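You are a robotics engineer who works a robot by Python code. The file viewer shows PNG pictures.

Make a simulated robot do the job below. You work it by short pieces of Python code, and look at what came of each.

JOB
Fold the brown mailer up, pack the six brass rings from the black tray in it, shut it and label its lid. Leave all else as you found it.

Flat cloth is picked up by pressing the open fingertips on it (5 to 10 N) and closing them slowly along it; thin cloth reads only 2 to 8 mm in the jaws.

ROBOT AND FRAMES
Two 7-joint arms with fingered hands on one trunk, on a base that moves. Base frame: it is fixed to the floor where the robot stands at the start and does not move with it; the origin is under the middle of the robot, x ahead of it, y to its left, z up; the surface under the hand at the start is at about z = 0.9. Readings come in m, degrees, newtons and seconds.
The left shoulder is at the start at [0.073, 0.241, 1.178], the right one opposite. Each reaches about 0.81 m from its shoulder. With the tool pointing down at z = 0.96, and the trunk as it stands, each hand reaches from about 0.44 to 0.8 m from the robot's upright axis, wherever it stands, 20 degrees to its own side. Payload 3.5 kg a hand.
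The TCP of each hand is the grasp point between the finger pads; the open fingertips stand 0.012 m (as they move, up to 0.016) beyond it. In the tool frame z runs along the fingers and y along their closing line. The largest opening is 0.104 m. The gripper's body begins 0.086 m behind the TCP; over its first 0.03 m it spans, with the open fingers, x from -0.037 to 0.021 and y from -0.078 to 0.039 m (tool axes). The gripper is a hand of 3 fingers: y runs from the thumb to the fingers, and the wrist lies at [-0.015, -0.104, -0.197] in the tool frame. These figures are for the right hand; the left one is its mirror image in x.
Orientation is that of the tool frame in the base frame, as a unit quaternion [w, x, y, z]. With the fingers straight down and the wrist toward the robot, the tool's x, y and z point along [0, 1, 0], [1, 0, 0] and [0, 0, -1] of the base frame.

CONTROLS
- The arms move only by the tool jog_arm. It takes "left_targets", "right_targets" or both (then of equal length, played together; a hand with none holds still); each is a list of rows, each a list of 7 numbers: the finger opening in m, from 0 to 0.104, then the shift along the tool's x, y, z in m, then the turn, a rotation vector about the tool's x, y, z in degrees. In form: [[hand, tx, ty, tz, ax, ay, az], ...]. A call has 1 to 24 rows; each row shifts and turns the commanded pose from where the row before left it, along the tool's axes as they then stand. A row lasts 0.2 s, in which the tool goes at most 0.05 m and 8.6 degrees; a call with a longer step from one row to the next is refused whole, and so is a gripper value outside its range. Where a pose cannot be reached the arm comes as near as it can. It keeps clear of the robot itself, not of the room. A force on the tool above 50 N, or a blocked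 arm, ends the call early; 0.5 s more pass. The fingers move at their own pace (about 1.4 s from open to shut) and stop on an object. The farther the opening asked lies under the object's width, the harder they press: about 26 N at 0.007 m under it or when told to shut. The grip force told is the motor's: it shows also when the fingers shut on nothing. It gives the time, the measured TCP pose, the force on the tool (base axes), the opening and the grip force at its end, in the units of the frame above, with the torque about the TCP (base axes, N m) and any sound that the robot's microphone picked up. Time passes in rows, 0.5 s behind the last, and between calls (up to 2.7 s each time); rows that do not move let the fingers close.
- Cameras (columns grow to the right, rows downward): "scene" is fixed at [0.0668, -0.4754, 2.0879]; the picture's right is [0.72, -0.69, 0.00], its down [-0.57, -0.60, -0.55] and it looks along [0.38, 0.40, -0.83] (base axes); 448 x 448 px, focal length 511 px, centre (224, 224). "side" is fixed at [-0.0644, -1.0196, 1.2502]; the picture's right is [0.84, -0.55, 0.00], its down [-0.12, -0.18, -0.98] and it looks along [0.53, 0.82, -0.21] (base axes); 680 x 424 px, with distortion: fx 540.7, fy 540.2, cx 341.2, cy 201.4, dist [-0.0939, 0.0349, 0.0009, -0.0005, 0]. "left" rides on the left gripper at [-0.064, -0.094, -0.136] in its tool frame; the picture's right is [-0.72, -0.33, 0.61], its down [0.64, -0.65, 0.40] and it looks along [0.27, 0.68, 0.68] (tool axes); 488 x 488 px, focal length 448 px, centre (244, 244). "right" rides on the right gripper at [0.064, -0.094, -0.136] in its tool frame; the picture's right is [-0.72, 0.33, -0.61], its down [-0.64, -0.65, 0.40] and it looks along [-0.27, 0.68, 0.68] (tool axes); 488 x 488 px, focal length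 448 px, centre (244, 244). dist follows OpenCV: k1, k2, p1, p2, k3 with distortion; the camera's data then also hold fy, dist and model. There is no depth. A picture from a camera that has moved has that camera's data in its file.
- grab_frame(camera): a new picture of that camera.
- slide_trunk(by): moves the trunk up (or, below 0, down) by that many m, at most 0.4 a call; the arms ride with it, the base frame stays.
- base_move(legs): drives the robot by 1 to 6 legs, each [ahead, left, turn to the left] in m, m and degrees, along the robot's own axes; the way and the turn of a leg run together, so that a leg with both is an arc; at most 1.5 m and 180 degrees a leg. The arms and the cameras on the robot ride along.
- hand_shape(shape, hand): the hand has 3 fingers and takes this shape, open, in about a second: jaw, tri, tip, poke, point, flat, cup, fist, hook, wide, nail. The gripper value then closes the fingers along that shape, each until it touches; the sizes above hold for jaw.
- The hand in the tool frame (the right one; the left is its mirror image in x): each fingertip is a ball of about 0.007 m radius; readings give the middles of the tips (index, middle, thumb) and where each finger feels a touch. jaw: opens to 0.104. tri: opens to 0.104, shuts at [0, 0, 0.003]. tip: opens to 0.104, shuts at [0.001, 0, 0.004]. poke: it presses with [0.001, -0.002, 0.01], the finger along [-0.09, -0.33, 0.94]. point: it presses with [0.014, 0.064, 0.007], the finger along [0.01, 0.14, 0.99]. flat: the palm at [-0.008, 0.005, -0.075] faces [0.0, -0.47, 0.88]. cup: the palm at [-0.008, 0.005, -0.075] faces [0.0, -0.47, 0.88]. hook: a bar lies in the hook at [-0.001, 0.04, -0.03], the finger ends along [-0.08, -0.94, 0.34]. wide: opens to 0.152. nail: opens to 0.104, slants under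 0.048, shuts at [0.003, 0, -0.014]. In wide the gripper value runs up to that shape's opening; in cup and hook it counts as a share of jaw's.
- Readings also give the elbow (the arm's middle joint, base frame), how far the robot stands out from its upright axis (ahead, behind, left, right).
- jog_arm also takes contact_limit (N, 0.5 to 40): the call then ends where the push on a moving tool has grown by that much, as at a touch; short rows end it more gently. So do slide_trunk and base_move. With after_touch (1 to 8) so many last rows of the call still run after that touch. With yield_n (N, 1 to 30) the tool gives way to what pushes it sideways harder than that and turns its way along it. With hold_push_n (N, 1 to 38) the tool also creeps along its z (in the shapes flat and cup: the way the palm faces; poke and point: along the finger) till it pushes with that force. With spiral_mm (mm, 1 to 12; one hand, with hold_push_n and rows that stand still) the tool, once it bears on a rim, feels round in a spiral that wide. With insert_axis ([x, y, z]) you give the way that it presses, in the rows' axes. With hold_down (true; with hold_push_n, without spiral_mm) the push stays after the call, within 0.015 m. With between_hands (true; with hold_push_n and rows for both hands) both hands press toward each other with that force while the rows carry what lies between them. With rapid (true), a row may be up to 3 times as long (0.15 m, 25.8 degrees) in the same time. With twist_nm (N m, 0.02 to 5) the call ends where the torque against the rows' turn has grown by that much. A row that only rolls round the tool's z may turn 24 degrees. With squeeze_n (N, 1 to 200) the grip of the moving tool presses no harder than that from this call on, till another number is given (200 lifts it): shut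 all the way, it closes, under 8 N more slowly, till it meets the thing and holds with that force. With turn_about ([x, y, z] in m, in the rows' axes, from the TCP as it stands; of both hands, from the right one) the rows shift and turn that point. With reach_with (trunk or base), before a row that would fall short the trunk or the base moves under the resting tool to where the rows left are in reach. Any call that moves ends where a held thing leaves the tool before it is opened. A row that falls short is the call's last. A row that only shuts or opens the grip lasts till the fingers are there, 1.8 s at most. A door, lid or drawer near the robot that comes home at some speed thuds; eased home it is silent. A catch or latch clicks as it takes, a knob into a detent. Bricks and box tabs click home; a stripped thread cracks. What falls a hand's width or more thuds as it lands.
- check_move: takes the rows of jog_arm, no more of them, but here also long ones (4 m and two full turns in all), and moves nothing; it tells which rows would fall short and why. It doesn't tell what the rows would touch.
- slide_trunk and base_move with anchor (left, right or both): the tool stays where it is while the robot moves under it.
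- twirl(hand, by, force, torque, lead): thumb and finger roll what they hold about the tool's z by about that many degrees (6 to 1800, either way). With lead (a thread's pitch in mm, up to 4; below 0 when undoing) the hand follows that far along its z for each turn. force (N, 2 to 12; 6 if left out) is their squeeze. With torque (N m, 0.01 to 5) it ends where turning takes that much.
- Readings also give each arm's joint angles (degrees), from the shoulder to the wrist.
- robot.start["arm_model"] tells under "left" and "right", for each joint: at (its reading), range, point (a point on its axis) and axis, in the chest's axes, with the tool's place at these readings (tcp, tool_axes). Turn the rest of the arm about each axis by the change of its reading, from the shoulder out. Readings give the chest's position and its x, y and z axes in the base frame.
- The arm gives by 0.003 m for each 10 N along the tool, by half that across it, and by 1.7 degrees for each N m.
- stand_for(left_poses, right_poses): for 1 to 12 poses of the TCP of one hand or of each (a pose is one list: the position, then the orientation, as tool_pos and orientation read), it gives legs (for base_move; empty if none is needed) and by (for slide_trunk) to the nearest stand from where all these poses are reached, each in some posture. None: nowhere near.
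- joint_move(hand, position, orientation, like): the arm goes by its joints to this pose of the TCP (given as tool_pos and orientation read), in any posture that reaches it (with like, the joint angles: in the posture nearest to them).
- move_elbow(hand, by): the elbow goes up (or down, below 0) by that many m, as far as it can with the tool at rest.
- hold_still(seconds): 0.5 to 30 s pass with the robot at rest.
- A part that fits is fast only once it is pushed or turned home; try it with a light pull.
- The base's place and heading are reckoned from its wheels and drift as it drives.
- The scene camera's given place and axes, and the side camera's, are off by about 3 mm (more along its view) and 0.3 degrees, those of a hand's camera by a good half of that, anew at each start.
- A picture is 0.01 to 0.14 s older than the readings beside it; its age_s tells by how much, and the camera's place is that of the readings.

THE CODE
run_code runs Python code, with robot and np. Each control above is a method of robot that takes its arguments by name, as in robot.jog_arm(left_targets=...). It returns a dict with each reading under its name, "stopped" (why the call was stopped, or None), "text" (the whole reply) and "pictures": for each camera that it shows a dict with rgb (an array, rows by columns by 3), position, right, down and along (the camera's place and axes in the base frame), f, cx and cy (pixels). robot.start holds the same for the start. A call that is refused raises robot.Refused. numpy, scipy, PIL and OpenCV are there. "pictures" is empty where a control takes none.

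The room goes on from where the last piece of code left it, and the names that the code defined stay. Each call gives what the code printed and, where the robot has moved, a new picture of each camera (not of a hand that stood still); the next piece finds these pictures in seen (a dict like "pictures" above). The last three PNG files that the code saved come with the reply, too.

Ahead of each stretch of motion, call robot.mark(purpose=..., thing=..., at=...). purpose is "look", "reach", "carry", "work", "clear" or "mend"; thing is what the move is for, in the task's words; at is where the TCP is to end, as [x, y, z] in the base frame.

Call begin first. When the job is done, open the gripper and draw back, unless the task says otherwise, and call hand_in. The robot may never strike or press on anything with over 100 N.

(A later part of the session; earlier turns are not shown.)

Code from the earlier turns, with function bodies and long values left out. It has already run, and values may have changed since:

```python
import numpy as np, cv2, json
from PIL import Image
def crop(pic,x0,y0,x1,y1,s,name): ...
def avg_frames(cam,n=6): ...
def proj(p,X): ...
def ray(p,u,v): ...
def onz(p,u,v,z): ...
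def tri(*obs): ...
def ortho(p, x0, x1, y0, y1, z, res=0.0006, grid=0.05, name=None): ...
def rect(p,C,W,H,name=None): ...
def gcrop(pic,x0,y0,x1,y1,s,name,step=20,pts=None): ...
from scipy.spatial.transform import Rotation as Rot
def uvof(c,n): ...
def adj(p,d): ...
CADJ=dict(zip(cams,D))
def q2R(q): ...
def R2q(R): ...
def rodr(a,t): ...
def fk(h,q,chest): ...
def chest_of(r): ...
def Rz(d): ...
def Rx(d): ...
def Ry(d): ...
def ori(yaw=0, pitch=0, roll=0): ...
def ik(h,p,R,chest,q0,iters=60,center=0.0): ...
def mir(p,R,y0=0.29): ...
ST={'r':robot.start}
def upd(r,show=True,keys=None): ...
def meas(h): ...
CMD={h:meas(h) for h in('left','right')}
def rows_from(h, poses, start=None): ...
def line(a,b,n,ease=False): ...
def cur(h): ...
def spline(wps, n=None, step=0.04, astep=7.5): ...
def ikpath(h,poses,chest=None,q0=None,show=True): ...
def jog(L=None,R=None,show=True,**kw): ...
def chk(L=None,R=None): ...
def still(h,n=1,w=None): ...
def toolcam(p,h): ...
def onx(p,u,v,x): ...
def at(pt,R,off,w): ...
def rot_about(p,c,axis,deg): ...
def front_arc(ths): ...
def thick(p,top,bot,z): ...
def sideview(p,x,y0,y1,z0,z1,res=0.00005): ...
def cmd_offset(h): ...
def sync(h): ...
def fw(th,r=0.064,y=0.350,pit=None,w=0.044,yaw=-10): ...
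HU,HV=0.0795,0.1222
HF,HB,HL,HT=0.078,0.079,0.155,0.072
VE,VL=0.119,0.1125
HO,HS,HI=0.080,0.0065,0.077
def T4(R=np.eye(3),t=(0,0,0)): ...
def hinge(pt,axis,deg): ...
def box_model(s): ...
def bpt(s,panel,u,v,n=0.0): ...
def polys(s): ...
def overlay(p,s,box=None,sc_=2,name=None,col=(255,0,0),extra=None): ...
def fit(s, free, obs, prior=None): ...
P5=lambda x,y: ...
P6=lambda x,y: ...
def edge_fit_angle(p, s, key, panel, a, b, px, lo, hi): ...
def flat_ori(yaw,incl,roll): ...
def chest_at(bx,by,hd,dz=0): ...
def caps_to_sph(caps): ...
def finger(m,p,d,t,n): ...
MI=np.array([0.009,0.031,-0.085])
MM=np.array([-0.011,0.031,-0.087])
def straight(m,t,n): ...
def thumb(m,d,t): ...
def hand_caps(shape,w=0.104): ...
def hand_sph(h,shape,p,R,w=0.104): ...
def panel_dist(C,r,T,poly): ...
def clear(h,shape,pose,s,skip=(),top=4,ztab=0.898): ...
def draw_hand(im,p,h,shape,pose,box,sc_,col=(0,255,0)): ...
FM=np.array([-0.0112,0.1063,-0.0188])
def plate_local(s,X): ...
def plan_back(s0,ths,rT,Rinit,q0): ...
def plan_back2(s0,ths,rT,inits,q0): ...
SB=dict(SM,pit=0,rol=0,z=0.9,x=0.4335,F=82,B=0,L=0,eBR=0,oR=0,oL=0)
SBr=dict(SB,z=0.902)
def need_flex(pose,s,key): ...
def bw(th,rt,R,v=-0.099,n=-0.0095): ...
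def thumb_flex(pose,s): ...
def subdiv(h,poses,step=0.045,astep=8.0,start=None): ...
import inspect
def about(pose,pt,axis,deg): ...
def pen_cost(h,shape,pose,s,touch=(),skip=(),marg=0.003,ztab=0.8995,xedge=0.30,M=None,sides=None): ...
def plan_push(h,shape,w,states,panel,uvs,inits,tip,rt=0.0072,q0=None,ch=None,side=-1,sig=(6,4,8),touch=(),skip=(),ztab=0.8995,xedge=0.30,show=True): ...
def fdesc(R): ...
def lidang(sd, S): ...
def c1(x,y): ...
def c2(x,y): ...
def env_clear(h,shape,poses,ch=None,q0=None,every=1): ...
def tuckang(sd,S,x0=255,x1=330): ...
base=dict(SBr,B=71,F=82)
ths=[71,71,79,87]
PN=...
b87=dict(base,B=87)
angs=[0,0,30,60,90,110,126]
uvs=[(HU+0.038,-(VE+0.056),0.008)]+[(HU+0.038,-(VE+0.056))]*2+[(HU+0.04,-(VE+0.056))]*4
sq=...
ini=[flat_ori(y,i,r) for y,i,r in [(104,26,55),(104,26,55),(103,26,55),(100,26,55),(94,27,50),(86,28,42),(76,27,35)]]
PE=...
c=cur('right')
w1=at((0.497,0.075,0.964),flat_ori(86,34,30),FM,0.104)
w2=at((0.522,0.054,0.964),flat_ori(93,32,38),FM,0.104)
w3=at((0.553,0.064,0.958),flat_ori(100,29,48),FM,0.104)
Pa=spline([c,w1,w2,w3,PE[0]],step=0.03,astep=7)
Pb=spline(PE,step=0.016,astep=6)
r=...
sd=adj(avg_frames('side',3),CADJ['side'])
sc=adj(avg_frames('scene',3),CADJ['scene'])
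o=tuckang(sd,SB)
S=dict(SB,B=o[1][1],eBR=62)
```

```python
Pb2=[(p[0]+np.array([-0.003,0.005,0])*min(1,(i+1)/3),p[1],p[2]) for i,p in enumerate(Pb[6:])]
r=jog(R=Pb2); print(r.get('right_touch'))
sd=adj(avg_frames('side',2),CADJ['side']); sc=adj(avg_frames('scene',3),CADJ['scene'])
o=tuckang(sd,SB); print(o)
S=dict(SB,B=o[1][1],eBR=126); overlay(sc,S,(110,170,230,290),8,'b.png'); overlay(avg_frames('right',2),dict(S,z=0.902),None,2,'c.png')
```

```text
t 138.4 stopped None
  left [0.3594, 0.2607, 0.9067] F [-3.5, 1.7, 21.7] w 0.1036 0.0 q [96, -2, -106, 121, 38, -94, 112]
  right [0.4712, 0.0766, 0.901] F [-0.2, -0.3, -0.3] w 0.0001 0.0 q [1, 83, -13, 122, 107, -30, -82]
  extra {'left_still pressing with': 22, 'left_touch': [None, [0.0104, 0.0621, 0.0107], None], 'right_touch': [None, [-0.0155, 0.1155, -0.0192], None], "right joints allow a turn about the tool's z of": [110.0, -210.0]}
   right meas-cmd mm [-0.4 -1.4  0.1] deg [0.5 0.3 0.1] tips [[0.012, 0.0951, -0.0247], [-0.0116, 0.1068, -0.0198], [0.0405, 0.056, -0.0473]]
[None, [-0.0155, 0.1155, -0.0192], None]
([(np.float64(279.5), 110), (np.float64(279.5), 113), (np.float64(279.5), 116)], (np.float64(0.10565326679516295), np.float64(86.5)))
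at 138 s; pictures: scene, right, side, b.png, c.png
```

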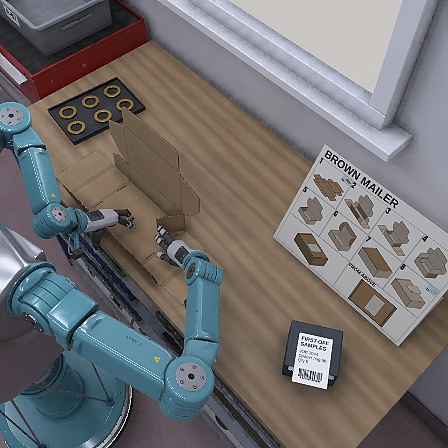

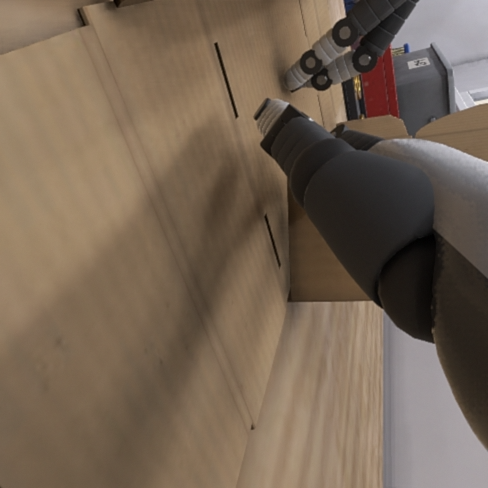

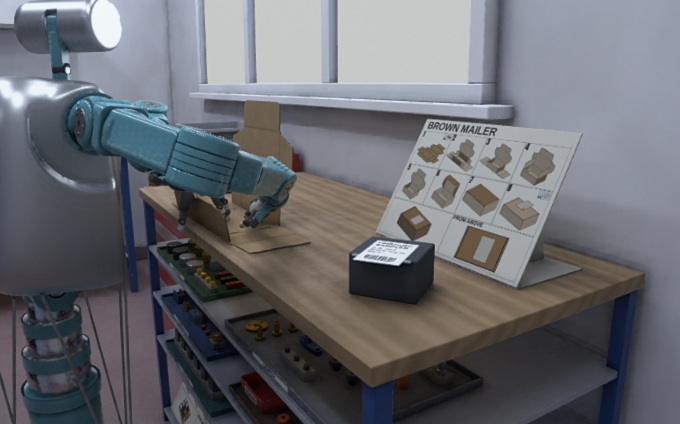

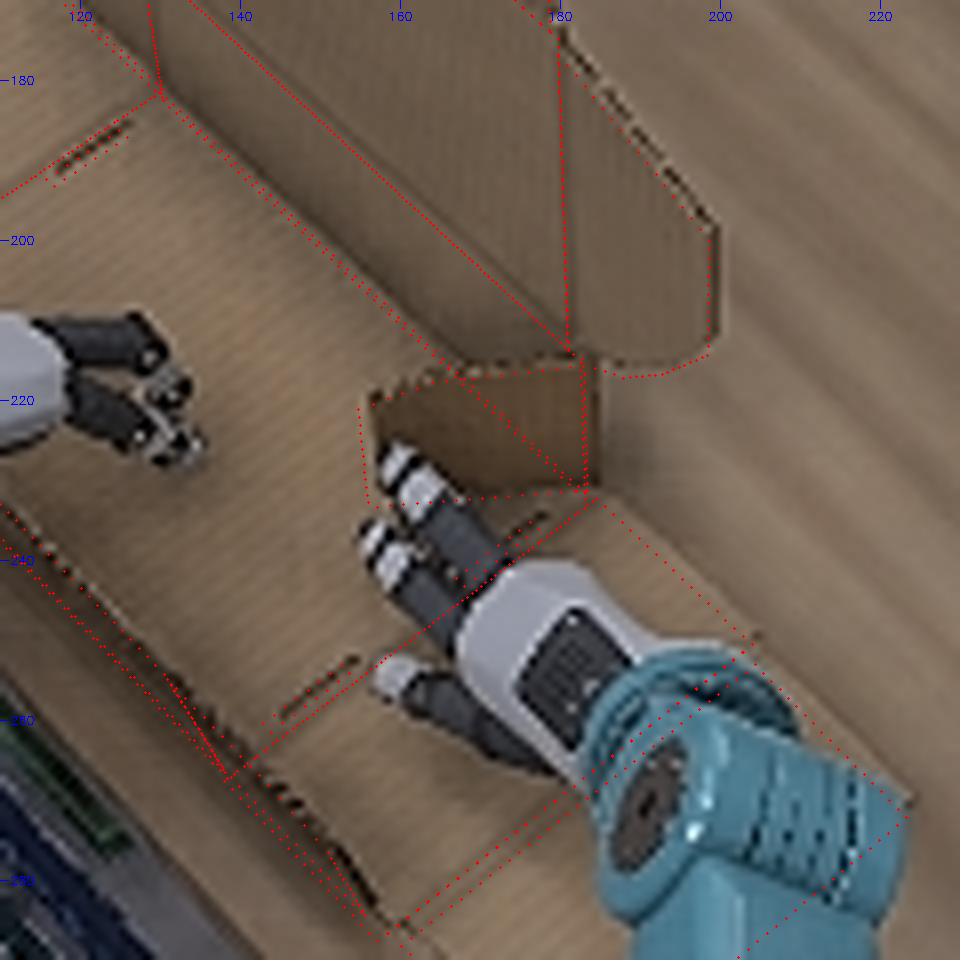

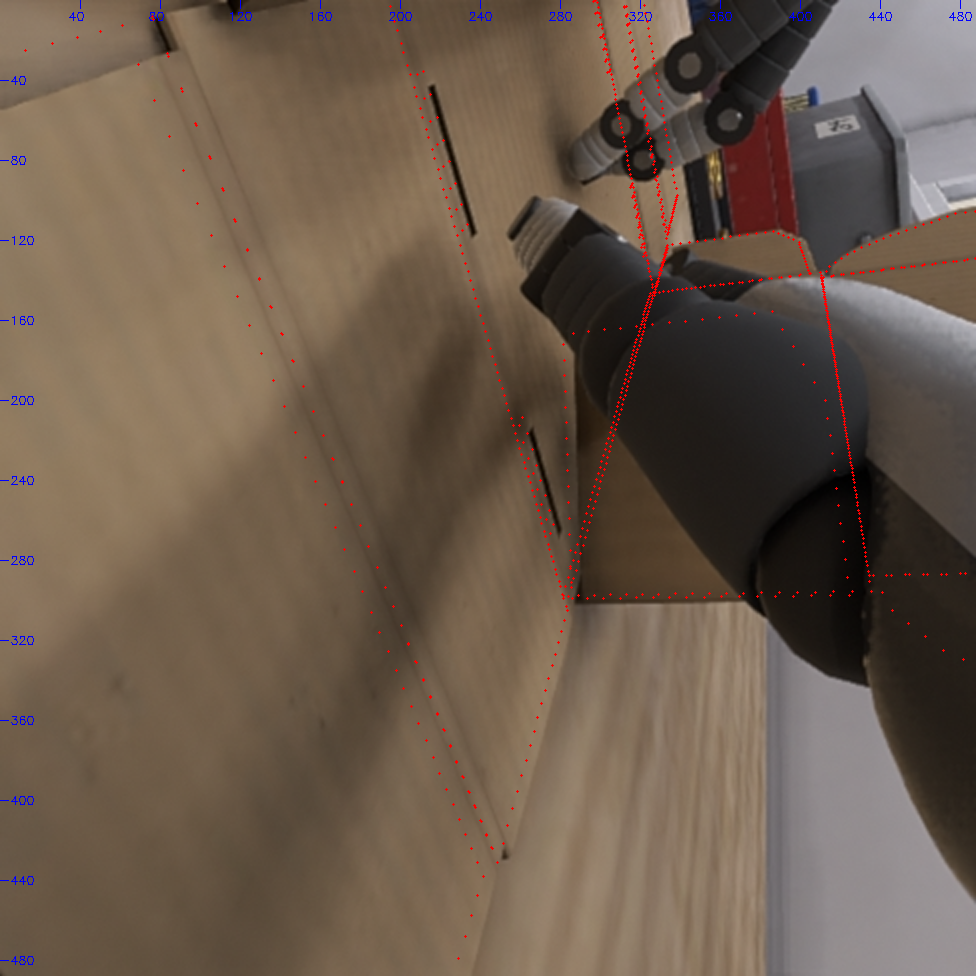

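```python
base=dict(SBr,x=0.435,y=0.2675,z=0.9025,B=86.5,F=82,eBR=88)
sq=[(82,0,0.045,0.052,0.010),(82,0,0.045,0.052,0),(84,22,0.045,0.052,0),(89,45,0.043,0.053,0),(89,72,0.036,0.055,0),(88,100,0.028,0.058,0),(86,127,0.026,0.059,0)]
ini=[flat_ori(y,i,r) for y,i,r in [(66,36,10),(66,36,10),(70,36,8),(76,35,6),(85,34,3),(95,33,0),(104,32,0)]]
PF=plan_push('right','flat',0.104,[dict(base,F=b,eFR=a) for b,a,*_ in sq],'eFR',[(-HU-h,-(VE+p),g) for b,a,h,p,g in sq],ini,FM,ztab=0.902,sig=(4,3,6))
print([fdesc(p[1]) for p in PF]); print([np.round(p[0]+p[1]@FM,3) for p in PF])
c=cur('right'); print(c[0]+c[1]@FM)
w0=at((0.452,0.140,0.941),flat_ori(76,29,32),FM,0.104)
w1=at((0.42,0.075,0.950),flat_ori(73,32,24),FM,0.104)
w2=at((0.36,0.050,0.952),flat_ori(69,34,16),FM,0.104)
w3=at((0.328,0.064,0.950),flat_ori(67,36,12),FM,0.104)
Pa=spline([c,w0,w1,w2,w3,PF[0]],step=0.03,astep=7)
for p in Pa: print(np.round(p[0]+p[1]@FM,3),clear('right','flat',p,base,top=3))
Pb=spline(PF,step=0.016,astep=6); print(len(Pa),len(Pb))
env_clear('right','flat',Pa+Pb,every=2); c=chk(R=Pa+Pb)
```

```text
c 0.0 dx [0. 0. 0.] rot 0 p [ 0.29  -0.     0.917] e 0.048 m 1 [ 67 125 -94 143 112 -26 -66] [(10, 'eFR', 'm3'), (38, 'table', 'm3'), (40, 'oR', 'm3')]
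c 0.0 dx [0. 0. 0.] rot 0 p [ 0.3   -0.     0.918] e 0.036 m 1 [ 70 124 -93 143 110 -28 -62] [(0, 'eFR', 'm3'), (37, 'oR', 'm3'), (40, 'table', 'm3')]
c 0.0 dx [0. 0. 0.] rot 0 p [ 0.326 -0.001  0.92 ] e 0.000 m 3 [ 74 117 -91 141 113 -35 -62] [(0, 'eFR', 'm3'), (38, 'oR', 'm3'), (42, 'table', 'm3')]
c 0.0 dx [0. 0. 0.] rot 0 p [0.357 0.004 0.916] e 0.000 m 11 [ 75 109 -89 133 119 -40 -67] [(0, 'eFR', 'm3'), (35, 'oR', 'm3'), (40, 'table', 'm3')]
c 0.0 dx [0. 0. 0.] rot 0 p [0.388 0.021 0.908] e 0.000 m 21 [ 69  98 -81 123 124 -46 -72] [(0, 'eFR', 'm3'), (29, 'oR', 'm3'), (33, 'table', 'm3')]
c 0.0 dx [0. 0. 0.] rot 0 p [0.41  0.047 0.9  ] e 0.000 m 29 [ 57  86 -66 115 124 -55 -73] [(0, 'eFR', 'm3'), (20, 'eBR', 'm3'), (22, 'floor', 'm3')]
c 0.0 dx [0. 0. 0.] rot 0 p [0.419 0.075 0.897] e 0.000 m 34 [ 46  76 -49 110 119 -66 -73] [(0, 'eFR', 'm3'), (18, 'eBR', 'm1'), (21, 'floor', 'm3')]
[(66, 36, 10), (66, 36, 10), (70, 36, 8), (76, 35, 6), (85, 34, 3), (95, 33, 0), (104, 32, 0)]
[array([0.33 , 0.097, 0.943]), array([0.34 , 0.097, 0.945]), array([0.361, 0.098, 0.947]), array([0.385, 0.105, 0.945]), array([0.404, 0.124, 0.938]), array([0.412, 0.15 , 0.931]), array([0.405, 0.177, 0.931])]
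[0.4576 0.1799 0.9355]
[0.455 0.152 0.939] [(-7, 'eBR', 'm3'), (22, 'oR', 'th3'), (23, 'floor', 'i3')]
[0.449 0.127 0.943] [(11, 'eBR', 'm3'), (28, 'oR', 'i3'), (29, 'sR', 'th3')]
[0.439 0.101 0.947] [(33, 'eFR', 'th3'), (33, 'oR', 'i3'), (36, 'iR', 'th3')]
[0.425 0.08  0.95 ] [(36, 'oR', 'i3'), (37, 'sR', 'i3'), (38, 'eFR', 'th3')]
[0.409 0.067 0.951] [(31, 'eFR', 'i3'), (39, 'iR', 'i3'), (39, 'oR', 'i3')]
[0.387 0.057 0.952] [(20, 'eFR', 'i3'), (41, 'iR', 'i3'), (42, 'sR', 'i3')]
[0.365 0.05  0.952] [(21, 'eFR', 'm3'), (43, 'iR', 'm3'), (43, 'sR', 'm3')]
[0.339 0.054 0.951] [(13, 'eFR', 'm3'), (45, 'iR', 'm3'), (45, 'oR', 'm3')]
[0.328 0.068 0.95 ] [(12, 'eFR', 'm3'), (45, 'table', 'm3'), (46, 'oR', 'm3')]
[0.33  0.097 0.943] [(10, 'eFR', 'm3'), (38, 'table', 'm3'), (40, 'oR', 'm3')]
10 11
0 [0.466 0.05  0.906] card 249 disp 166 table(arm) 123 e 0.000 m 22 [ 15  94 -32 122 126 -25 -95] elb [ 0.2  -0.24  1.19] wr [ 0.4  -0.08  1.07]
2 [ 0.44  -0.003  0.915] card 257 disp 151 table(arm) 140 e 0.000 m 22 [ 56 102 -72 122 133 -31 -99] elb [ 0.16 -0.25  1.21] wr [ 0.38 -0.13  1.09]
4 [ 0.398 -0.036  0.92 ] card 269 disp 156 table(arm) 151 e 0.000 m 18 [ 79 111 -93 126 127 -38 -91] elb [ 0.1  -0.25  1.2 ] wr [ 0.34 -0.15  1.1 ]
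6 [ 0.34  -0.051  0.922] card 301 disp 177 table(arm) 159 e 0.000 m 11 [  87  123 -100  133  122  -43  -84] elb [ 0.03 -0.24  1.2 ] wr [ 0.29 -0.16  1.11]
8 [ 0.292 -0.031  0.923] card 336 disp 220 table(arm) 173 e 0.003 m 1 [  82  130 -100  143  116  -39  -74] elb [ 0.   -0.23  1.22] wr [ 0.24 -0.14  1.11]
10 [ 0.305 -0.     0.919] card 330 disp 224 table(arm) 162 e 0.025 m 1 [ 73 122 -94 143 110 -30 -62] elb [ 0.05 -0.24  1.24] wr [ 0.27 -0.12  1.11]
12 [ 0.336 -0.001  0.92 ] card 312 disp 206 table(arm) 160 e 0.000 m 6 [ 75 115 -91 138 115 -37 -64] elb [ 0.08 -0.25  1.22] wr [ 0.3  -0.11  1.11]
14 [0.365 0.007 0.915] card 298 disp 182 table(arm) 152 e 0.000 m 14 [ 76 106 -89 130 120 -42 -68] elb [ 0.12 -0.25  1.2 ] wr [ 0.35 -0.11  1.1 ]
16 [0.39  0.023 0.907] card 277 disp 164 table(arm) 143 e 0.000 m 22 [ 72  97 -83 122 124 -47 -72] elb [ 0.17 -0.25  1.18] wr [ 0.39 -0.1   1.09]
18 [0.41  0.046 0.9  ] card 243 disp 157 table(arm) 133 e 0.000 m 29 [ 64  87 -73 115 124 -54 -74] elb [ 0.22 -0.23  1.16] wr [ 0.44 -0.08  1.08]
20 [0.419 0.075 0.897] card 216 disp 169 table(arm) 128 e 0.000 m 34 [ 56  77 -61 110 121 -63 -75] elb [ 0.25 -0.22  1.13] wr [ 0.47 -0.05  1.08]
right hand would fall short: row 10 (row 10: joint 4 at its end (1 is at the shoulder); short by 0.02 m and 1.0 degrees; another posture of the arm reaches the last pose; with reach_with the robot looks for a place from which the rows are in reach)
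at 138 s; pictures: scene, side
```

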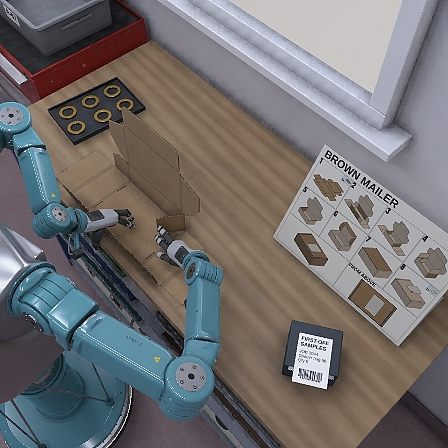

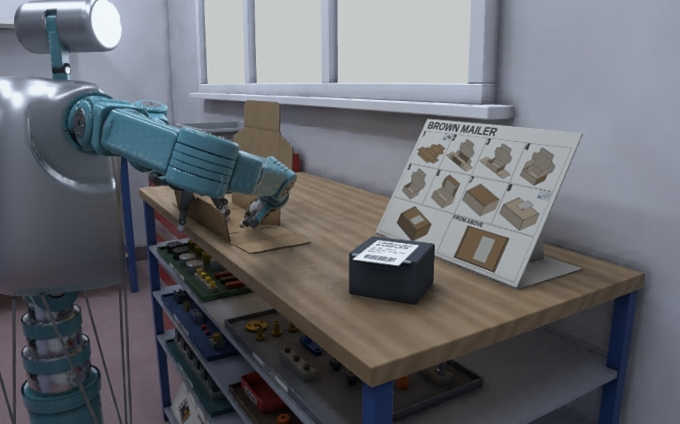

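```python
print(MI,MM); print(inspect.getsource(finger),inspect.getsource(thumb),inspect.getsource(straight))
def G_of(s): return box_model(s)['floor'][0]
def b2w(s,pose):
    G=G_of(s); return (G[:3,:3]@pose[0]+G[:3,3],G[:3,:3]@pose[1],pose[2])
def w2b(s,pose):
    G=G_of(s); return (G[:3,:3].T@(pose[0]-G[:3,3]),G[:3,:3].T@pose[1],pose[2])
def turned(s,deg,dx=0,dy=0,pu=-HU,pv=0):
    c=bpt(s,'floor',pu,pv); d=Rz(deg)@(np.array([s['x'],s['y'],s['z']])-c)+c
    return dict(s,x=d[0]+dx,y=d[1]+dy,yaw=s['yaw']+deg)
S0=dict(base,x=0,y=0,z=0,yaw=0,F=86,eFR=89,eBR=89)
def jtip(w): return np.array([-0.0025,0.007+w/2,0.004])
def jthb(w): return np.array([0,-0.008-w/2,0.003])
def inner_pt(th,ph,s_,u,gap=0.0): return bpt(dict(S0,oR=th,iR=ph),'iR',u,-(HV+HO+HS+s_),-0.0025-0.007-gap)
def stroke(p0=60,yaw0=75):
    out=[]
    for th,ph,s_,u,gap,pit,yw,w in [(0,0,0.06,-0.056,0.012,p0,yaw0,0.104),(20,5,0.058,-0.05,0.003,p0,yaw0,0.104),(40,24,0.055,-0.035,0,p0-5,yaw0+3,0.09),(60,34,0.052,-0.02,0,p0-15,yaw0+6,0.075),(88,36,0.052,-0.01,0,38,84,0.066),(89,62,0.052,-0.01,0,36,86,0.07)]:
        out.append(at(inner_pt(th,ph,s_,u,gap),ori(yw,pit),jtip(w),w))
    for ph,zt in [(90,0.055),(120,0.045),(150,0.035),(180,0.028)]:
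        f=inner_pt(90,ph,0.052,-0.01); t=np.array([-0.01,-0.1325,zt]); d=f-t; w=np.linalg.norm(d)-0.015
        out.append(at(t,ori(90,np.degrees(np.arctan2(d[2],d[1]))),jthb(w),w))
    return out
STK=stroke()
for p in STK: print(np.round(p[0],3),round(p[2],3),np.round(p[0]+p[1]@jtip(p[2]),3),np.round(p[0]+p[1]@jthb(p[2]),3))
PFb=[w2b(base,p) for p in PF]
HOLDb=(np.array([-0.073,0.02,0.006]),ori(-4,4),0.104)
def score(h,poses,ch,q0):
    q=np.array(q0,float); mm=99;ee=0; Q=[]
    for i,p in enumerate(poses):
        q,e,m,pts=ik(h,p[0],p[1],ch,q,60 if i==0 else 25,0.2); mm=min(mm,m); ee=max(ee,e); Q.append(q)
    return (mm if ee<0.002 else -ee*1000),Q
qR=ST['r']['right_joint angles']; qL=ST['r']['left_joint angles']
for rot in (-20,-30):
    s=turned(base,rot,dx=0.0 if rot==-20 else 0.04)
    for bx in (-0.08,-0.16,-0.24):
        for by,hd in ((0.27,0),(0.2,0),(0.27,12),(0.13,12)):
            ch=chest_at(bx,by,hd)
            a,Q=score('right',[b2w(s,p) for p in PFb[::2]],ch,qR); b,Q2=score('right',[b2w(s,p) for p in STK],ch,Q[-1]); c_,Q3=score('left',[b2w(s,HOLDb)],ch,qL)
            print(rot,bx,by,hd,'ear %.0f wall %.0f hold %.0f'%(a,b,c_),np.round(Q2[0]).astype(int),np.round(Q2[-1]).astype(int))
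```

```text
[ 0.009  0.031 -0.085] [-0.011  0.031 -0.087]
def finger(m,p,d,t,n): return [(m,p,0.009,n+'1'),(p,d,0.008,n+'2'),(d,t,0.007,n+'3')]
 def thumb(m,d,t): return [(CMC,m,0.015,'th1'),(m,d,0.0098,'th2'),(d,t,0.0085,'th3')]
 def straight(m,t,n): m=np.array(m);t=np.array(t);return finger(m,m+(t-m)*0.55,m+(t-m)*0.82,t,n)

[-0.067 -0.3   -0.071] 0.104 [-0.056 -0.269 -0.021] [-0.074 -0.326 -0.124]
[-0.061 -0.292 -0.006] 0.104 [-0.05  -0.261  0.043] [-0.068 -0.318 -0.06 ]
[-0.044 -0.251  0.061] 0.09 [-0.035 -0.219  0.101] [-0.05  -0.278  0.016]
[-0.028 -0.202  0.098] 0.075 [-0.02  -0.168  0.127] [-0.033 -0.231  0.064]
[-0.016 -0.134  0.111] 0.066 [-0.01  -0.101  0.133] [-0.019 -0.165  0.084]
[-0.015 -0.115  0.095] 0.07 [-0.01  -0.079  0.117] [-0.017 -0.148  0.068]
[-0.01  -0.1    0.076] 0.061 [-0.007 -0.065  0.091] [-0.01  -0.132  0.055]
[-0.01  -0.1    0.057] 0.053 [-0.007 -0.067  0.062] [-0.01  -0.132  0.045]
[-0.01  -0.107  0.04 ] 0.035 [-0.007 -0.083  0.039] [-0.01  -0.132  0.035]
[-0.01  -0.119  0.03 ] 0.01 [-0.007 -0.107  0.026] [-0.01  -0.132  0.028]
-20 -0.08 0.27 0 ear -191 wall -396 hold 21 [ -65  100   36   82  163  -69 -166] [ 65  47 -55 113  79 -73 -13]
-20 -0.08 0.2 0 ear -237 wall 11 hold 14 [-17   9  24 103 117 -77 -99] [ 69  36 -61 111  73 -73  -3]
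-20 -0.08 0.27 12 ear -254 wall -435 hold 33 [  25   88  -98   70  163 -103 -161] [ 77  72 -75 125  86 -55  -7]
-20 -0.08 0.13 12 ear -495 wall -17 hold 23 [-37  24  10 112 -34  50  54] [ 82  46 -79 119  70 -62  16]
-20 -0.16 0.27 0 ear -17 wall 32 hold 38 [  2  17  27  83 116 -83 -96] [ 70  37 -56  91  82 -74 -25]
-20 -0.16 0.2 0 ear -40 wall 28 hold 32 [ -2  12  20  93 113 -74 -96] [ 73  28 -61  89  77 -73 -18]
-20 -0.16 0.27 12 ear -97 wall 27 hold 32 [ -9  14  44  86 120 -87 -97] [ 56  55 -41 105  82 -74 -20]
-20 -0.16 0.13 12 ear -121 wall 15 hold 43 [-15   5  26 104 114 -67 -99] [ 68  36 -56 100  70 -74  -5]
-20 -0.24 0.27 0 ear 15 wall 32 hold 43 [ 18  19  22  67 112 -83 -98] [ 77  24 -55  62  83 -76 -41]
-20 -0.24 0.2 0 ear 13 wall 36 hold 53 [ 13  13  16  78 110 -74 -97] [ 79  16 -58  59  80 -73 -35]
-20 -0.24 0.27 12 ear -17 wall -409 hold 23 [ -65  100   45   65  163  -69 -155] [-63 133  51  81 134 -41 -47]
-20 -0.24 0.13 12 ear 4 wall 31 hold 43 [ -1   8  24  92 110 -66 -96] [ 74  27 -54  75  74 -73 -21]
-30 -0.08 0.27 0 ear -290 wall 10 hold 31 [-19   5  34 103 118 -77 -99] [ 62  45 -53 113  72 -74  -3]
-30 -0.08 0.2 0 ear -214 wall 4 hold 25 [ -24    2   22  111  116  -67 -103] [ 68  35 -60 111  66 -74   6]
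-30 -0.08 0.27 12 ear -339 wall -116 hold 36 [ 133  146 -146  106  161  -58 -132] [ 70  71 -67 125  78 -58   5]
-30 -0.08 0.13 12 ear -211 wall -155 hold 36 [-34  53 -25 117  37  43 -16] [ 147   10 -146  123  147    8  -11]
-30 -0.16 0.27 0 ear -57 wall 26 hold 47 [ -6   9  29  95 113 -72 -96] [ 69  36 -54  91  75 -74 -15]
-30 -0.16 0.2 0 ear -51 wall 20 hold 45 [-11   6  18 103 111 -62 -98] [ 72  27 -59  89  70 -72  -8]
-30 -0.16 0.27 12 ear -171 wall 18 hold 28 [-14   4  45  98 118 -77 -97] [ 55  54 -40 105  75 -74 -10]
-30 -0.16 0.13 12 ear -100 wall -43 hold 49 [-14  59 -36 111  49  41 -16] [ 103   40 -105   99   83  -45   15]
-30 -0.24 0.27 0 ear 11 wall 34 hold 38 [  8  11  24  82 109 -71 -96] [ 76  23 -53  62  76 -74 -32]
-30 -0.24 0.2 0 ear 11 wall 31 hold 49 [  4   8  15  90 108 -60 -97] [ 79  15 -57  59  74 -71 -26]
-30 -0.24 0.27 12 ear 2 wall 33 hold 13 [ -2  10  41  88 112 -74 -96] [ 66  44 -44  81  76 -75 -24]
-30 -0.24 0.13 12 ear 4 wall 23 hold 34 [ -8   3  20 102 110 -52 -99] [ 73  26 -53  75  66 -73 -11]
at 138 s; pictures: none, as the robot has not moved
```

```python
c=cur('right')
w0=at((0.455,0.150,0.939),flat_ori(77,28,33),FM,0.104)
w1=at((0.452,0.122,0.952),flat_ori(77,30,28),FM,0.104)
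w2=at((0.455,0.112,1.005),flat_ori(76,35,14),FM,0.104)
Pa=spline([c,w0,w1,w2],step=0.02,astep=7); print(len(Pa))
cc=chk(R=Pa)
if 'every row is in reach' in cc['text']:
    robot.mark(purpose='clear',thing='mailer rear right ear',at=[float(x) for x in w2[0]])
    r=jog(R=Pa)
sd=adj(avg_frames('side',2),CADJ['side']); sc=adj(avg_frames('scene',3),CADJ['scene'])
o=tuckang(sd,SB); print(o)
S=dict(SB,x=0.435,y=0.2665,B=o[1][1],eBR=90); overlay(sc,S,(110,170,230,290),8,'b.png'); overlay(avg_frames('right',2),dict(S,z=0.902),None,2,'c.png')
```

```text
7
every row is in reach
t 140.3 stopped None
  left [0.3596, 0.2617, 0.906] F [-3.8, 1.0, 23.1] w 0.1036 0.0 q [95, -2, -107, 121, 37, -94, 112]
  right [0.4393, 0.007, 0.9753] F [-0.1, -0.1, -0.4] w 0.0001 0.1 q [20, 110, -30, 121, 142, -38, -83]
  extra {'left_still pressing with': 22, 'left_touch': [None, [0.0097, 0.0621, 0.0109], None], "right joints allow a turn about the tool's z of": [50.0, -160.0]}
   right meas-cmd mm [ 0.7 -1.5 -1.5] deg [ 0.3 -0.   0.4] tips [[0.012, 0.0951, -0.0247], [-0.0105, 0.1055, -0.0193], [0.0405, 0.056, -0.0473]]
([(np.float64(286.5), 110), (np.float64(288.5), 113), (np.float64(291.5), 116)], (np.float64(1.8820816796368902), np.float64(81.5)))
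at 140 s; pictures: scene, right, side, b.png, c.png
```

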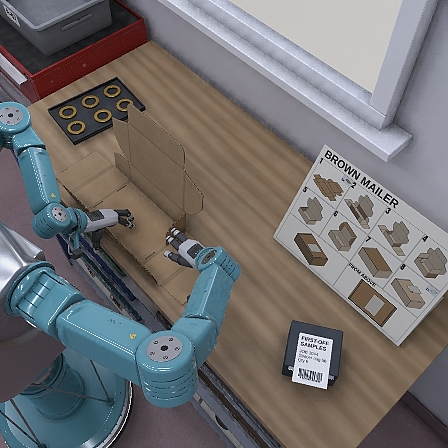

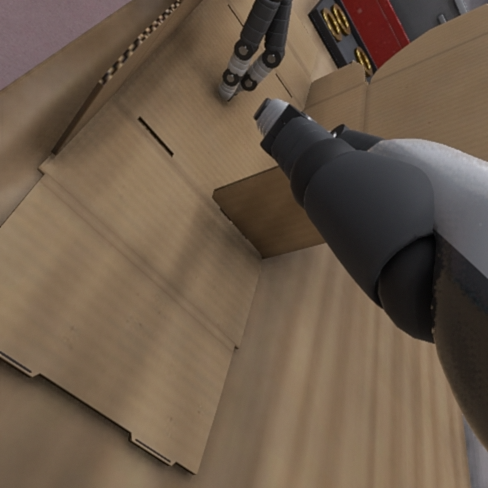

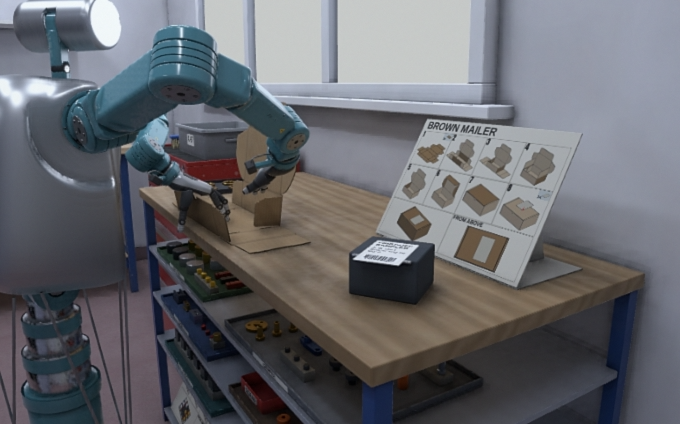

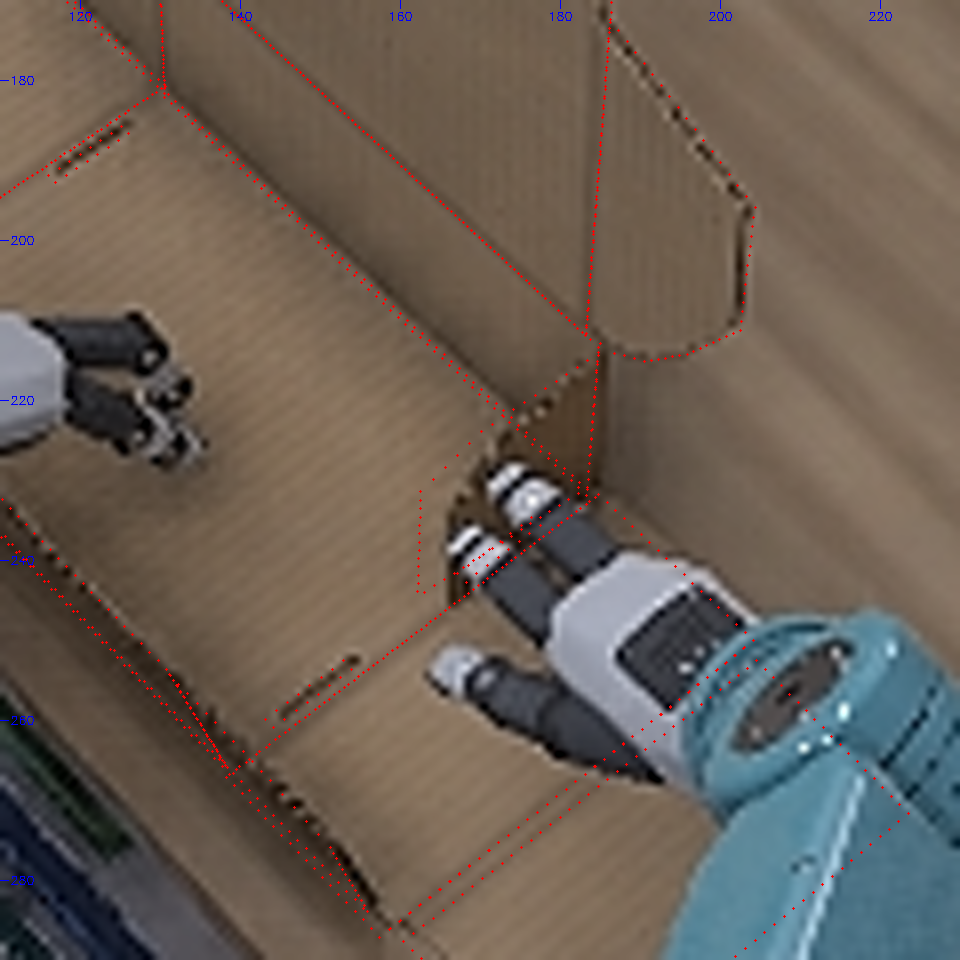

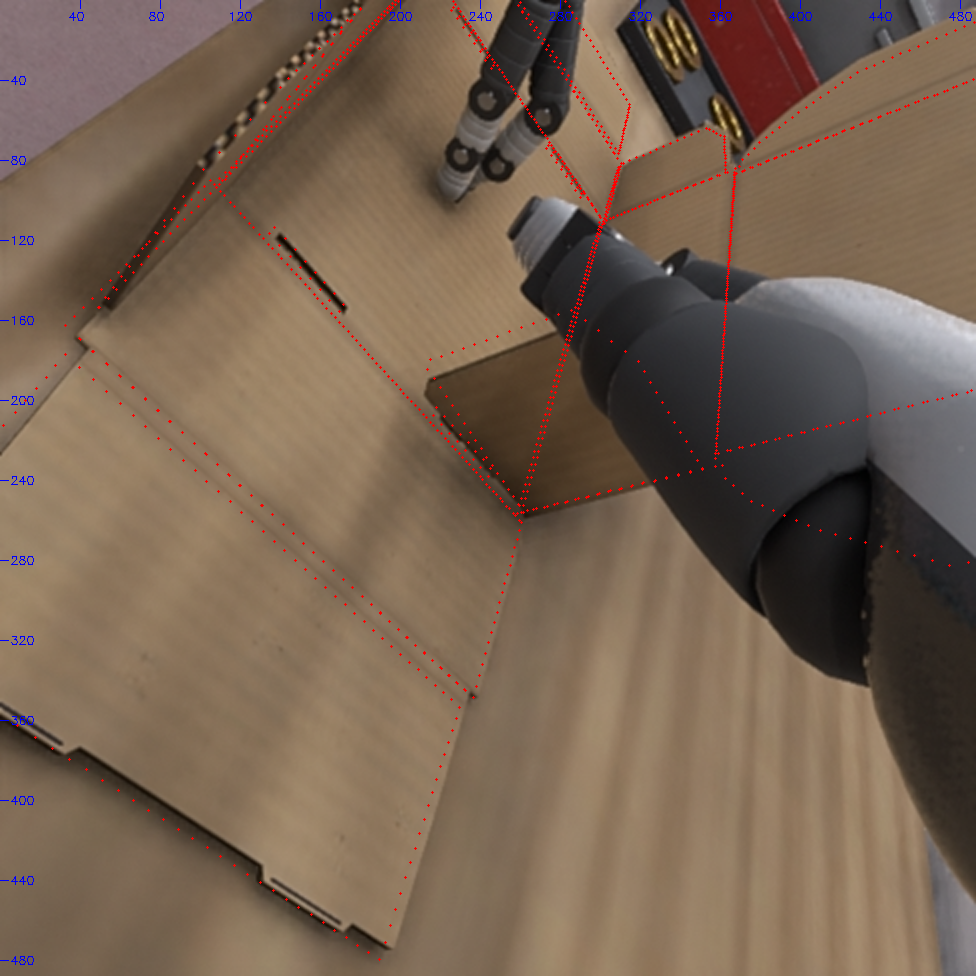

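```python
sync('left'); c=cur('left'); print(c[0], meas('left')[0])
pin=(np.array([0.352,0.285,0.924]),ori(0,2),0.05)
P=spline([c,(np.array([0.359,0.263,0.912]),c[1],0.10),pin],n=4)
robot.mark(purpose='reach',thing='mailer front wall',at=[float(x) for x in pin[0]])
r=jog(L=P)
bx,by,hd=ST['r']['robot x, y, heading']; print(bx,by,hd)
def leg_to(tx,ty,th):
    bx,by,hd=ST['r']['robot x, y, heading']; d=Rz(-hd)@np.array([tx-bx,ty-by,0]); a=np.radians(th-hd)
    if abs(a)<1e-3: return [float(d[0]),float(d[1]),float(th-hd)]
    V=np.array([[np.sin(a),-(1-np.cos(a))],[1-np.cos(a),np.sin(a)]])/a; v=np.linalg.solve(V,d[:2]); return [float(v[0]),float(v[1]),float(th-hd)]
leg=leg_to(-0.24,0.265,0); print(leg)
if not r['stopped']:
    r=upd(robot.base_move(legs=[leg],anchor='left')); print(r['robot x, y, heading'],r['chest position'])
    sync('left'); sync('right')
```

```text
[0.3582 0.2631 0.8944] [0.3596 0.2617 0.906 ]
t 141.5 stopped None
  left [0.3549, 0.2851, 0.9245] F [0.1, 0.1, 1.3] w 0.064 6.9 q [96, 3, -100, 122, 48, -94, 109]
  right [0.4404, 0.0062, 0.9745] F [0.5, 0.1, -0.6] w 0.0001 0.0 q [20, 110, -30, 121, 142, -38, -83]
  extra {"left joints allow a turn about the tool's z of": [250.0, -80.0]}
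   left meas-cmd mm [2.9 0.1 0.5] deg [-0.1  3.1 -0.3] tips [[-0.0064, 0.0388, 0.0039], [0.0106, 0.0377, 0.0044], [-0.0004, -0.0394, 0.0031]]
   (cmd reset to measured)
-0.0084 0.2706 12.0
[-0.23133921831993315, 0.018673580557427114, -12.0]
t 147.0 stopped None
  left [0.3604, 0.2811, 0.9248] F [-0.6, 0.4, 0.1] w 0.0503 0.0 q [97, 13, -98, 83, 54, -71, 78]
  right [0.1478, -0.0892, 0.9748] F [0.0, 0.5, -0.8] w 0.0001 0.0 q [20, 110, -30, 121, 142, -38, -83]
[-0.234, 0.2636, -0.1] [-0.1836, 0.2643, 1.1818]
at 147 s; pictures: scene, right, left, side
```

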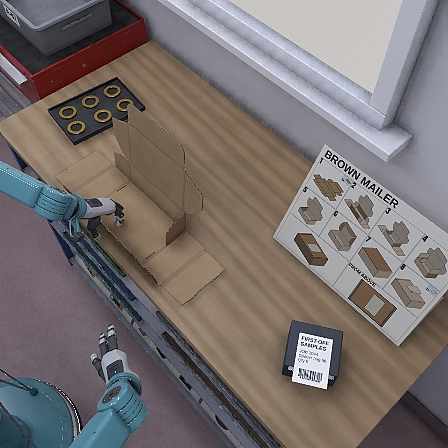

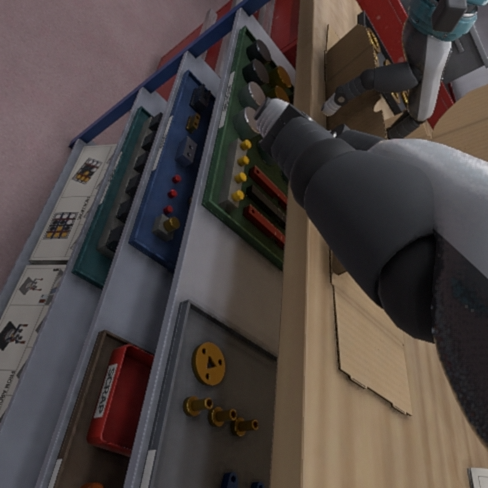

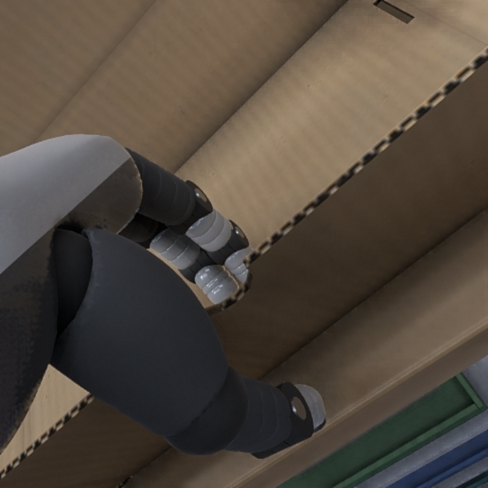

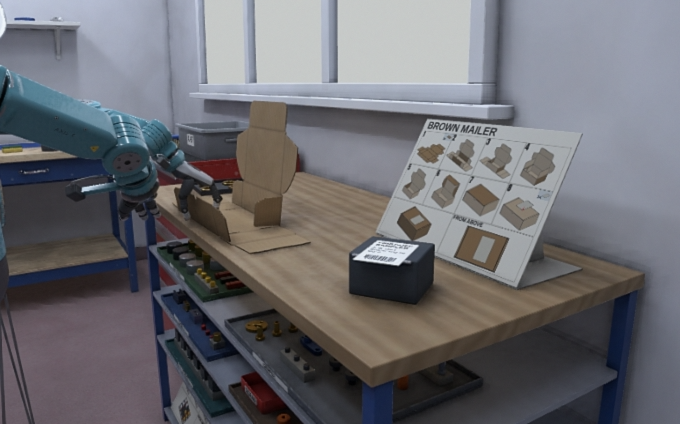

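```python
pl=avg_frames('left',3); pr=avg_frames('right',3)
S=dict(SB,x=0.435,y=0.2665,B=82,eBR=82,F=82)
overlay(pl,dict(S,z=0.8995),None,2,'a.png'); im=overlay(pr,dict(S,z=0.902),(200,0,488,488),2,None)
for y in np.arange(-0.3,0.6,0.01):
    xe=0.31+(y+0.4)*0.02
    u,v=(proj(pr,np.array([xe,y,0.8995]))-[200,0])*2
    if 0<u<im.shape[1] and 0<v<im.shape[0]: cv2.circle(im,(int(u),int(v)),2,(0,255,0),-1)
Image.fromarray(im).save('b.png')
sc=adj(avg_frames('scene',6),CADJ['scene']); 
ortho(sc,0.22,0.62,-0.15,0.7,0.9,0.0008,0.05,'c.png')
R=meas('left')[1]; print(np.degrees(Rot.from_matrix(R@ori(0,2).T).as_rotvec()), CMD['left'][0], np.degrees(Rot.from_matrix(CMD['left'][1]@ori(0,2).T).as_rotvec()))
```

```text
[-0.0782  3.2156 -0.1635] [0.3592 0.2811 0.9243] [-0.0782  3.2156 -0.1635]
at 147 s; pictures: a.png, b.png, c.png
```

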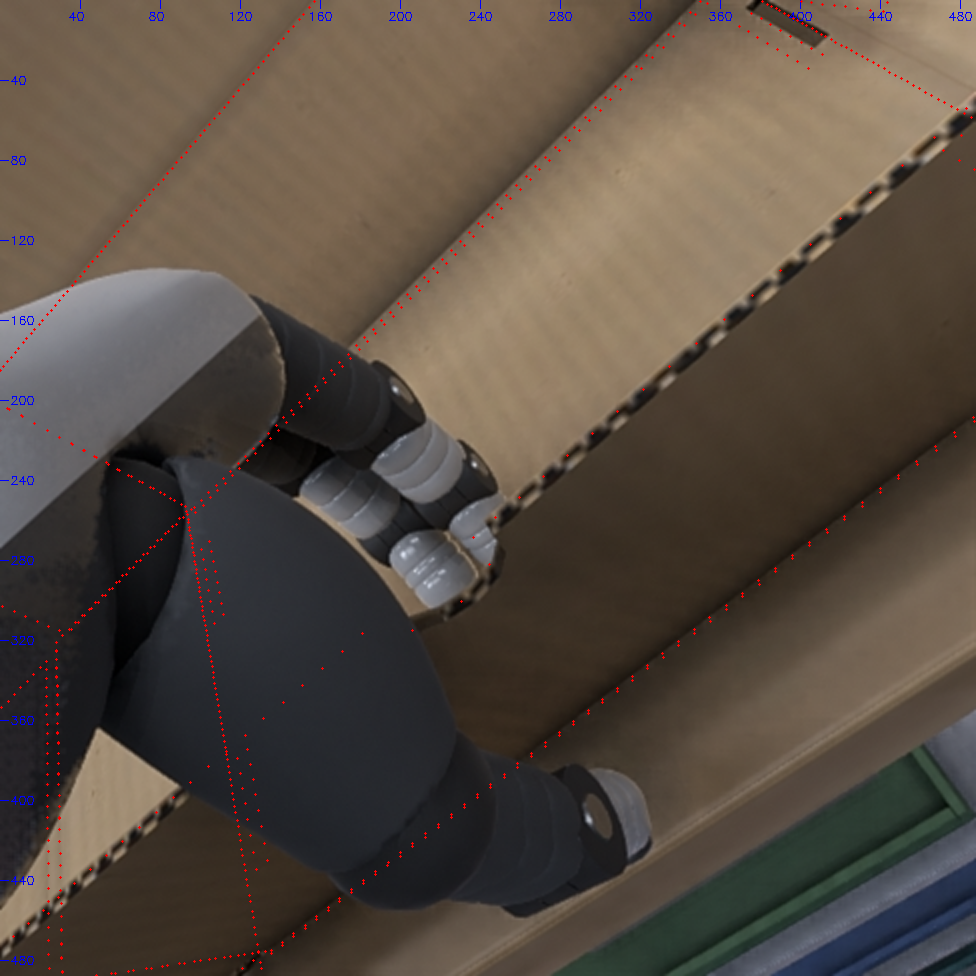

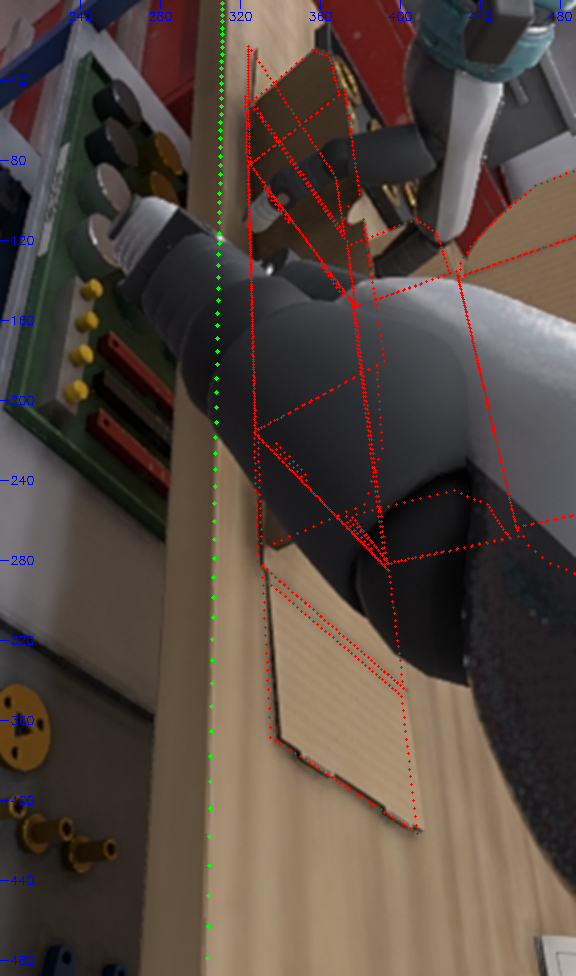

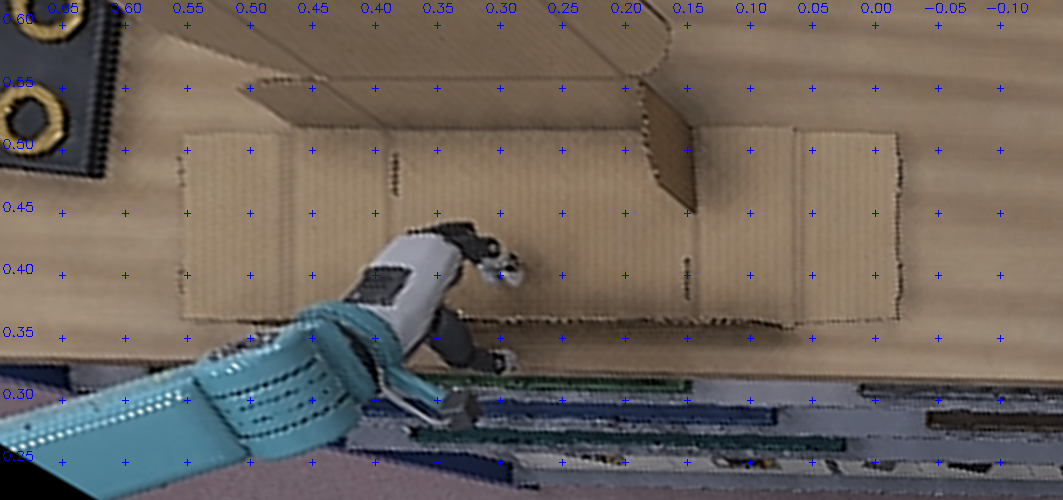

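```python
base=dict(base,x=0.4365,y=0.2675,B=82,eBR=82,F=82)
c=cur('left')
p1=(np.array([0.3545,0.2811,0.9235]),c[1],0.0)
robot.mark(purpose='reach',thing='mailer front wall',at=[float(x) for x in p1[0]])
r=jog(L=[p1,p1]); print(r.get('left_touch'))
SRot=turned(base,-20,pu=-HU-0.003,pv=0.0136)
PF2=[b2w(SRot,p) for p in PFb]
pre=(PF2[0][0]+np.array([-0.02,-0.012,0.02]),PF2[0][1],0.104)
n=7
PL=[about(p1,p1[0],(0,0,1),-20*(0.5*t+0.5*(3*t*t-2*t**3))) for t in np.arange(1,n+1)/n]
PR=line(cur('right'),pre,n,ease=True)
cc=chk(L=PL,R=PR)
env_clear('right','flat',PR+PF2)
```

```text
t 147.8 stopped None
  left [0.3545, 0.2812, 0.9234] F [0.1, 0.4, 0.0] w 0.0354 0.2 q [97, 14, -98, 84, 53, -72, 79]
  right [0.1476, -0.0892, 0.9749] F [0.1, 0.4, -0.5] w 0.0001 0.0 q [20, 110, -30, 121, 142, -38, -83]
  extra {"left joints allow a turn about the tool's z of": [100.0, -70.0]}
   left meas-cmd mm [ 0.   0.1 -0.1] deg [0. 0. 0.] tips [[-0.0058, 0.0242, 0.0039], [0.0112, 0.0235, 0.0042], [-0.0009, -0.0258, 0.0033]]
None
every row is in reach
0 [ 0.15  -0.076  0.972] card 469 disp 323 table(arm) 291 e 0.000 m 21 [ 34 102 -37 123 126 -42 -66] elb [-0.17 -0.27  1.23] wr [ 0.09 -0.18  1.16]
1 [ 0.154 -0.06   0.966] card 459 disp 328 table(arm) 286 e 0.000 m 18 [ 36  99 -38 126 116 -41 -54] elb [-0.16 -0.28  1.21] wr [ 0.09 -0.16  1.15]
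2 [ 0.16  -0.041  0.96 ] card 448 disp 336 table(arm) 281 e 0.000 m 16 [ 35  94 -35 128 105 -41 -40] elb [-0.15 -0.28  1.19] wr [ 0.09 -0.14  1.15]
3 [ 0.166 -0.02   0.953] card 438 disp 345 table(arm) 275 e 0.000 m 13 [ 34  88 -33 131  92 -44 -26] elb [-0.13 -0.28  1.17] wr [ 0.09 -0.12  1.14]
4 [ 0.171 -0.001  0.946] card 429 disp 354 table(arm) 269 e 0.000 m 12 [ 35  82 -33 132  81 -49 -14] elb [-0.12 -0.27  1.14] wr [ 0.09 -0.09  1.14]
5 [0.176 0.015 0.94 ] card 422 disp 362 table(arm) 264 e 0.000 m 10 [ 37  77 -35 134  74 -53  -6] elb [-0.1  -0.27  1.12] wr [ 0.1  -0.07  1.13]
6 [0.179 0.026 0.937] card 418 disp 369 table(arm) 261 e 0.000 m 10 [ 39  74 -36 134  69 -56  -1] elb [-0.09 -0.26  1.1 ] wr [ 0.1  -0.06  1.13]
7 [0.199 0.038 0.917] card 396 disp 356 table(arm) 233 e 0.000 m 14 [ 41  67 -40 130  64 -57  -1] elb [-0.07 -0.25  1.08] wr [ 0.12 -0.05  1.11]
8 [0.208 0.035 0.918] card 388 disp 348 table(arm) 227 e 0.000 m 17 [ 43  67 -41 127  66 -57  -3] elb [-0.07 -0.25  1.08] wr [ 0.13 -0.05  1.11]
9 [0.232 0.025 0.92 ] card 370 disp 317 table(arm) 209 e 0.000 m 25 [ 47  65 -43 119  75 -57 -13] elb [-0.06 -0.24  1.08] wr [ 0.16 -0.07  1.11]
10 [0.264 0.02  0.916] card 349 disp 277 table(arm) 181 e 0.000 m 36 [ 51  60 -44 108  84 -59 -27] elb [-0.04 -0.23  1.07] wr [ 0.2  -0.08  1.1 ]
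11 [0.298 0.024 0.908] card 331 disp 238 table(arm) 151 e 0.000 m 50 [ 57  52 -45  92  92 -65 -43] elb [-0.   -0.2   1.06] wr [ 0.25 -0.09  1.09]
12 [0.328 0.041 0.9  ] card 325 disp 212 table(arm) 132 e 0.000 m 42 [ 63  42 -47  75  97 -73 -57] elb [ 0.04 -0.16  1.06] wr [ 0.31 -0.09  1.08]
13 [0.346 0.065 0.897] card 310 disp 206 table(arm) 126 e 0.000 m 36 [ 69  33 -50  61  99 -79 -69] elb [ 0.07 -0.12  1.06] wr [ 0.35 -0.07  1.08]
at 148 s; pictures: scene, left, side
```

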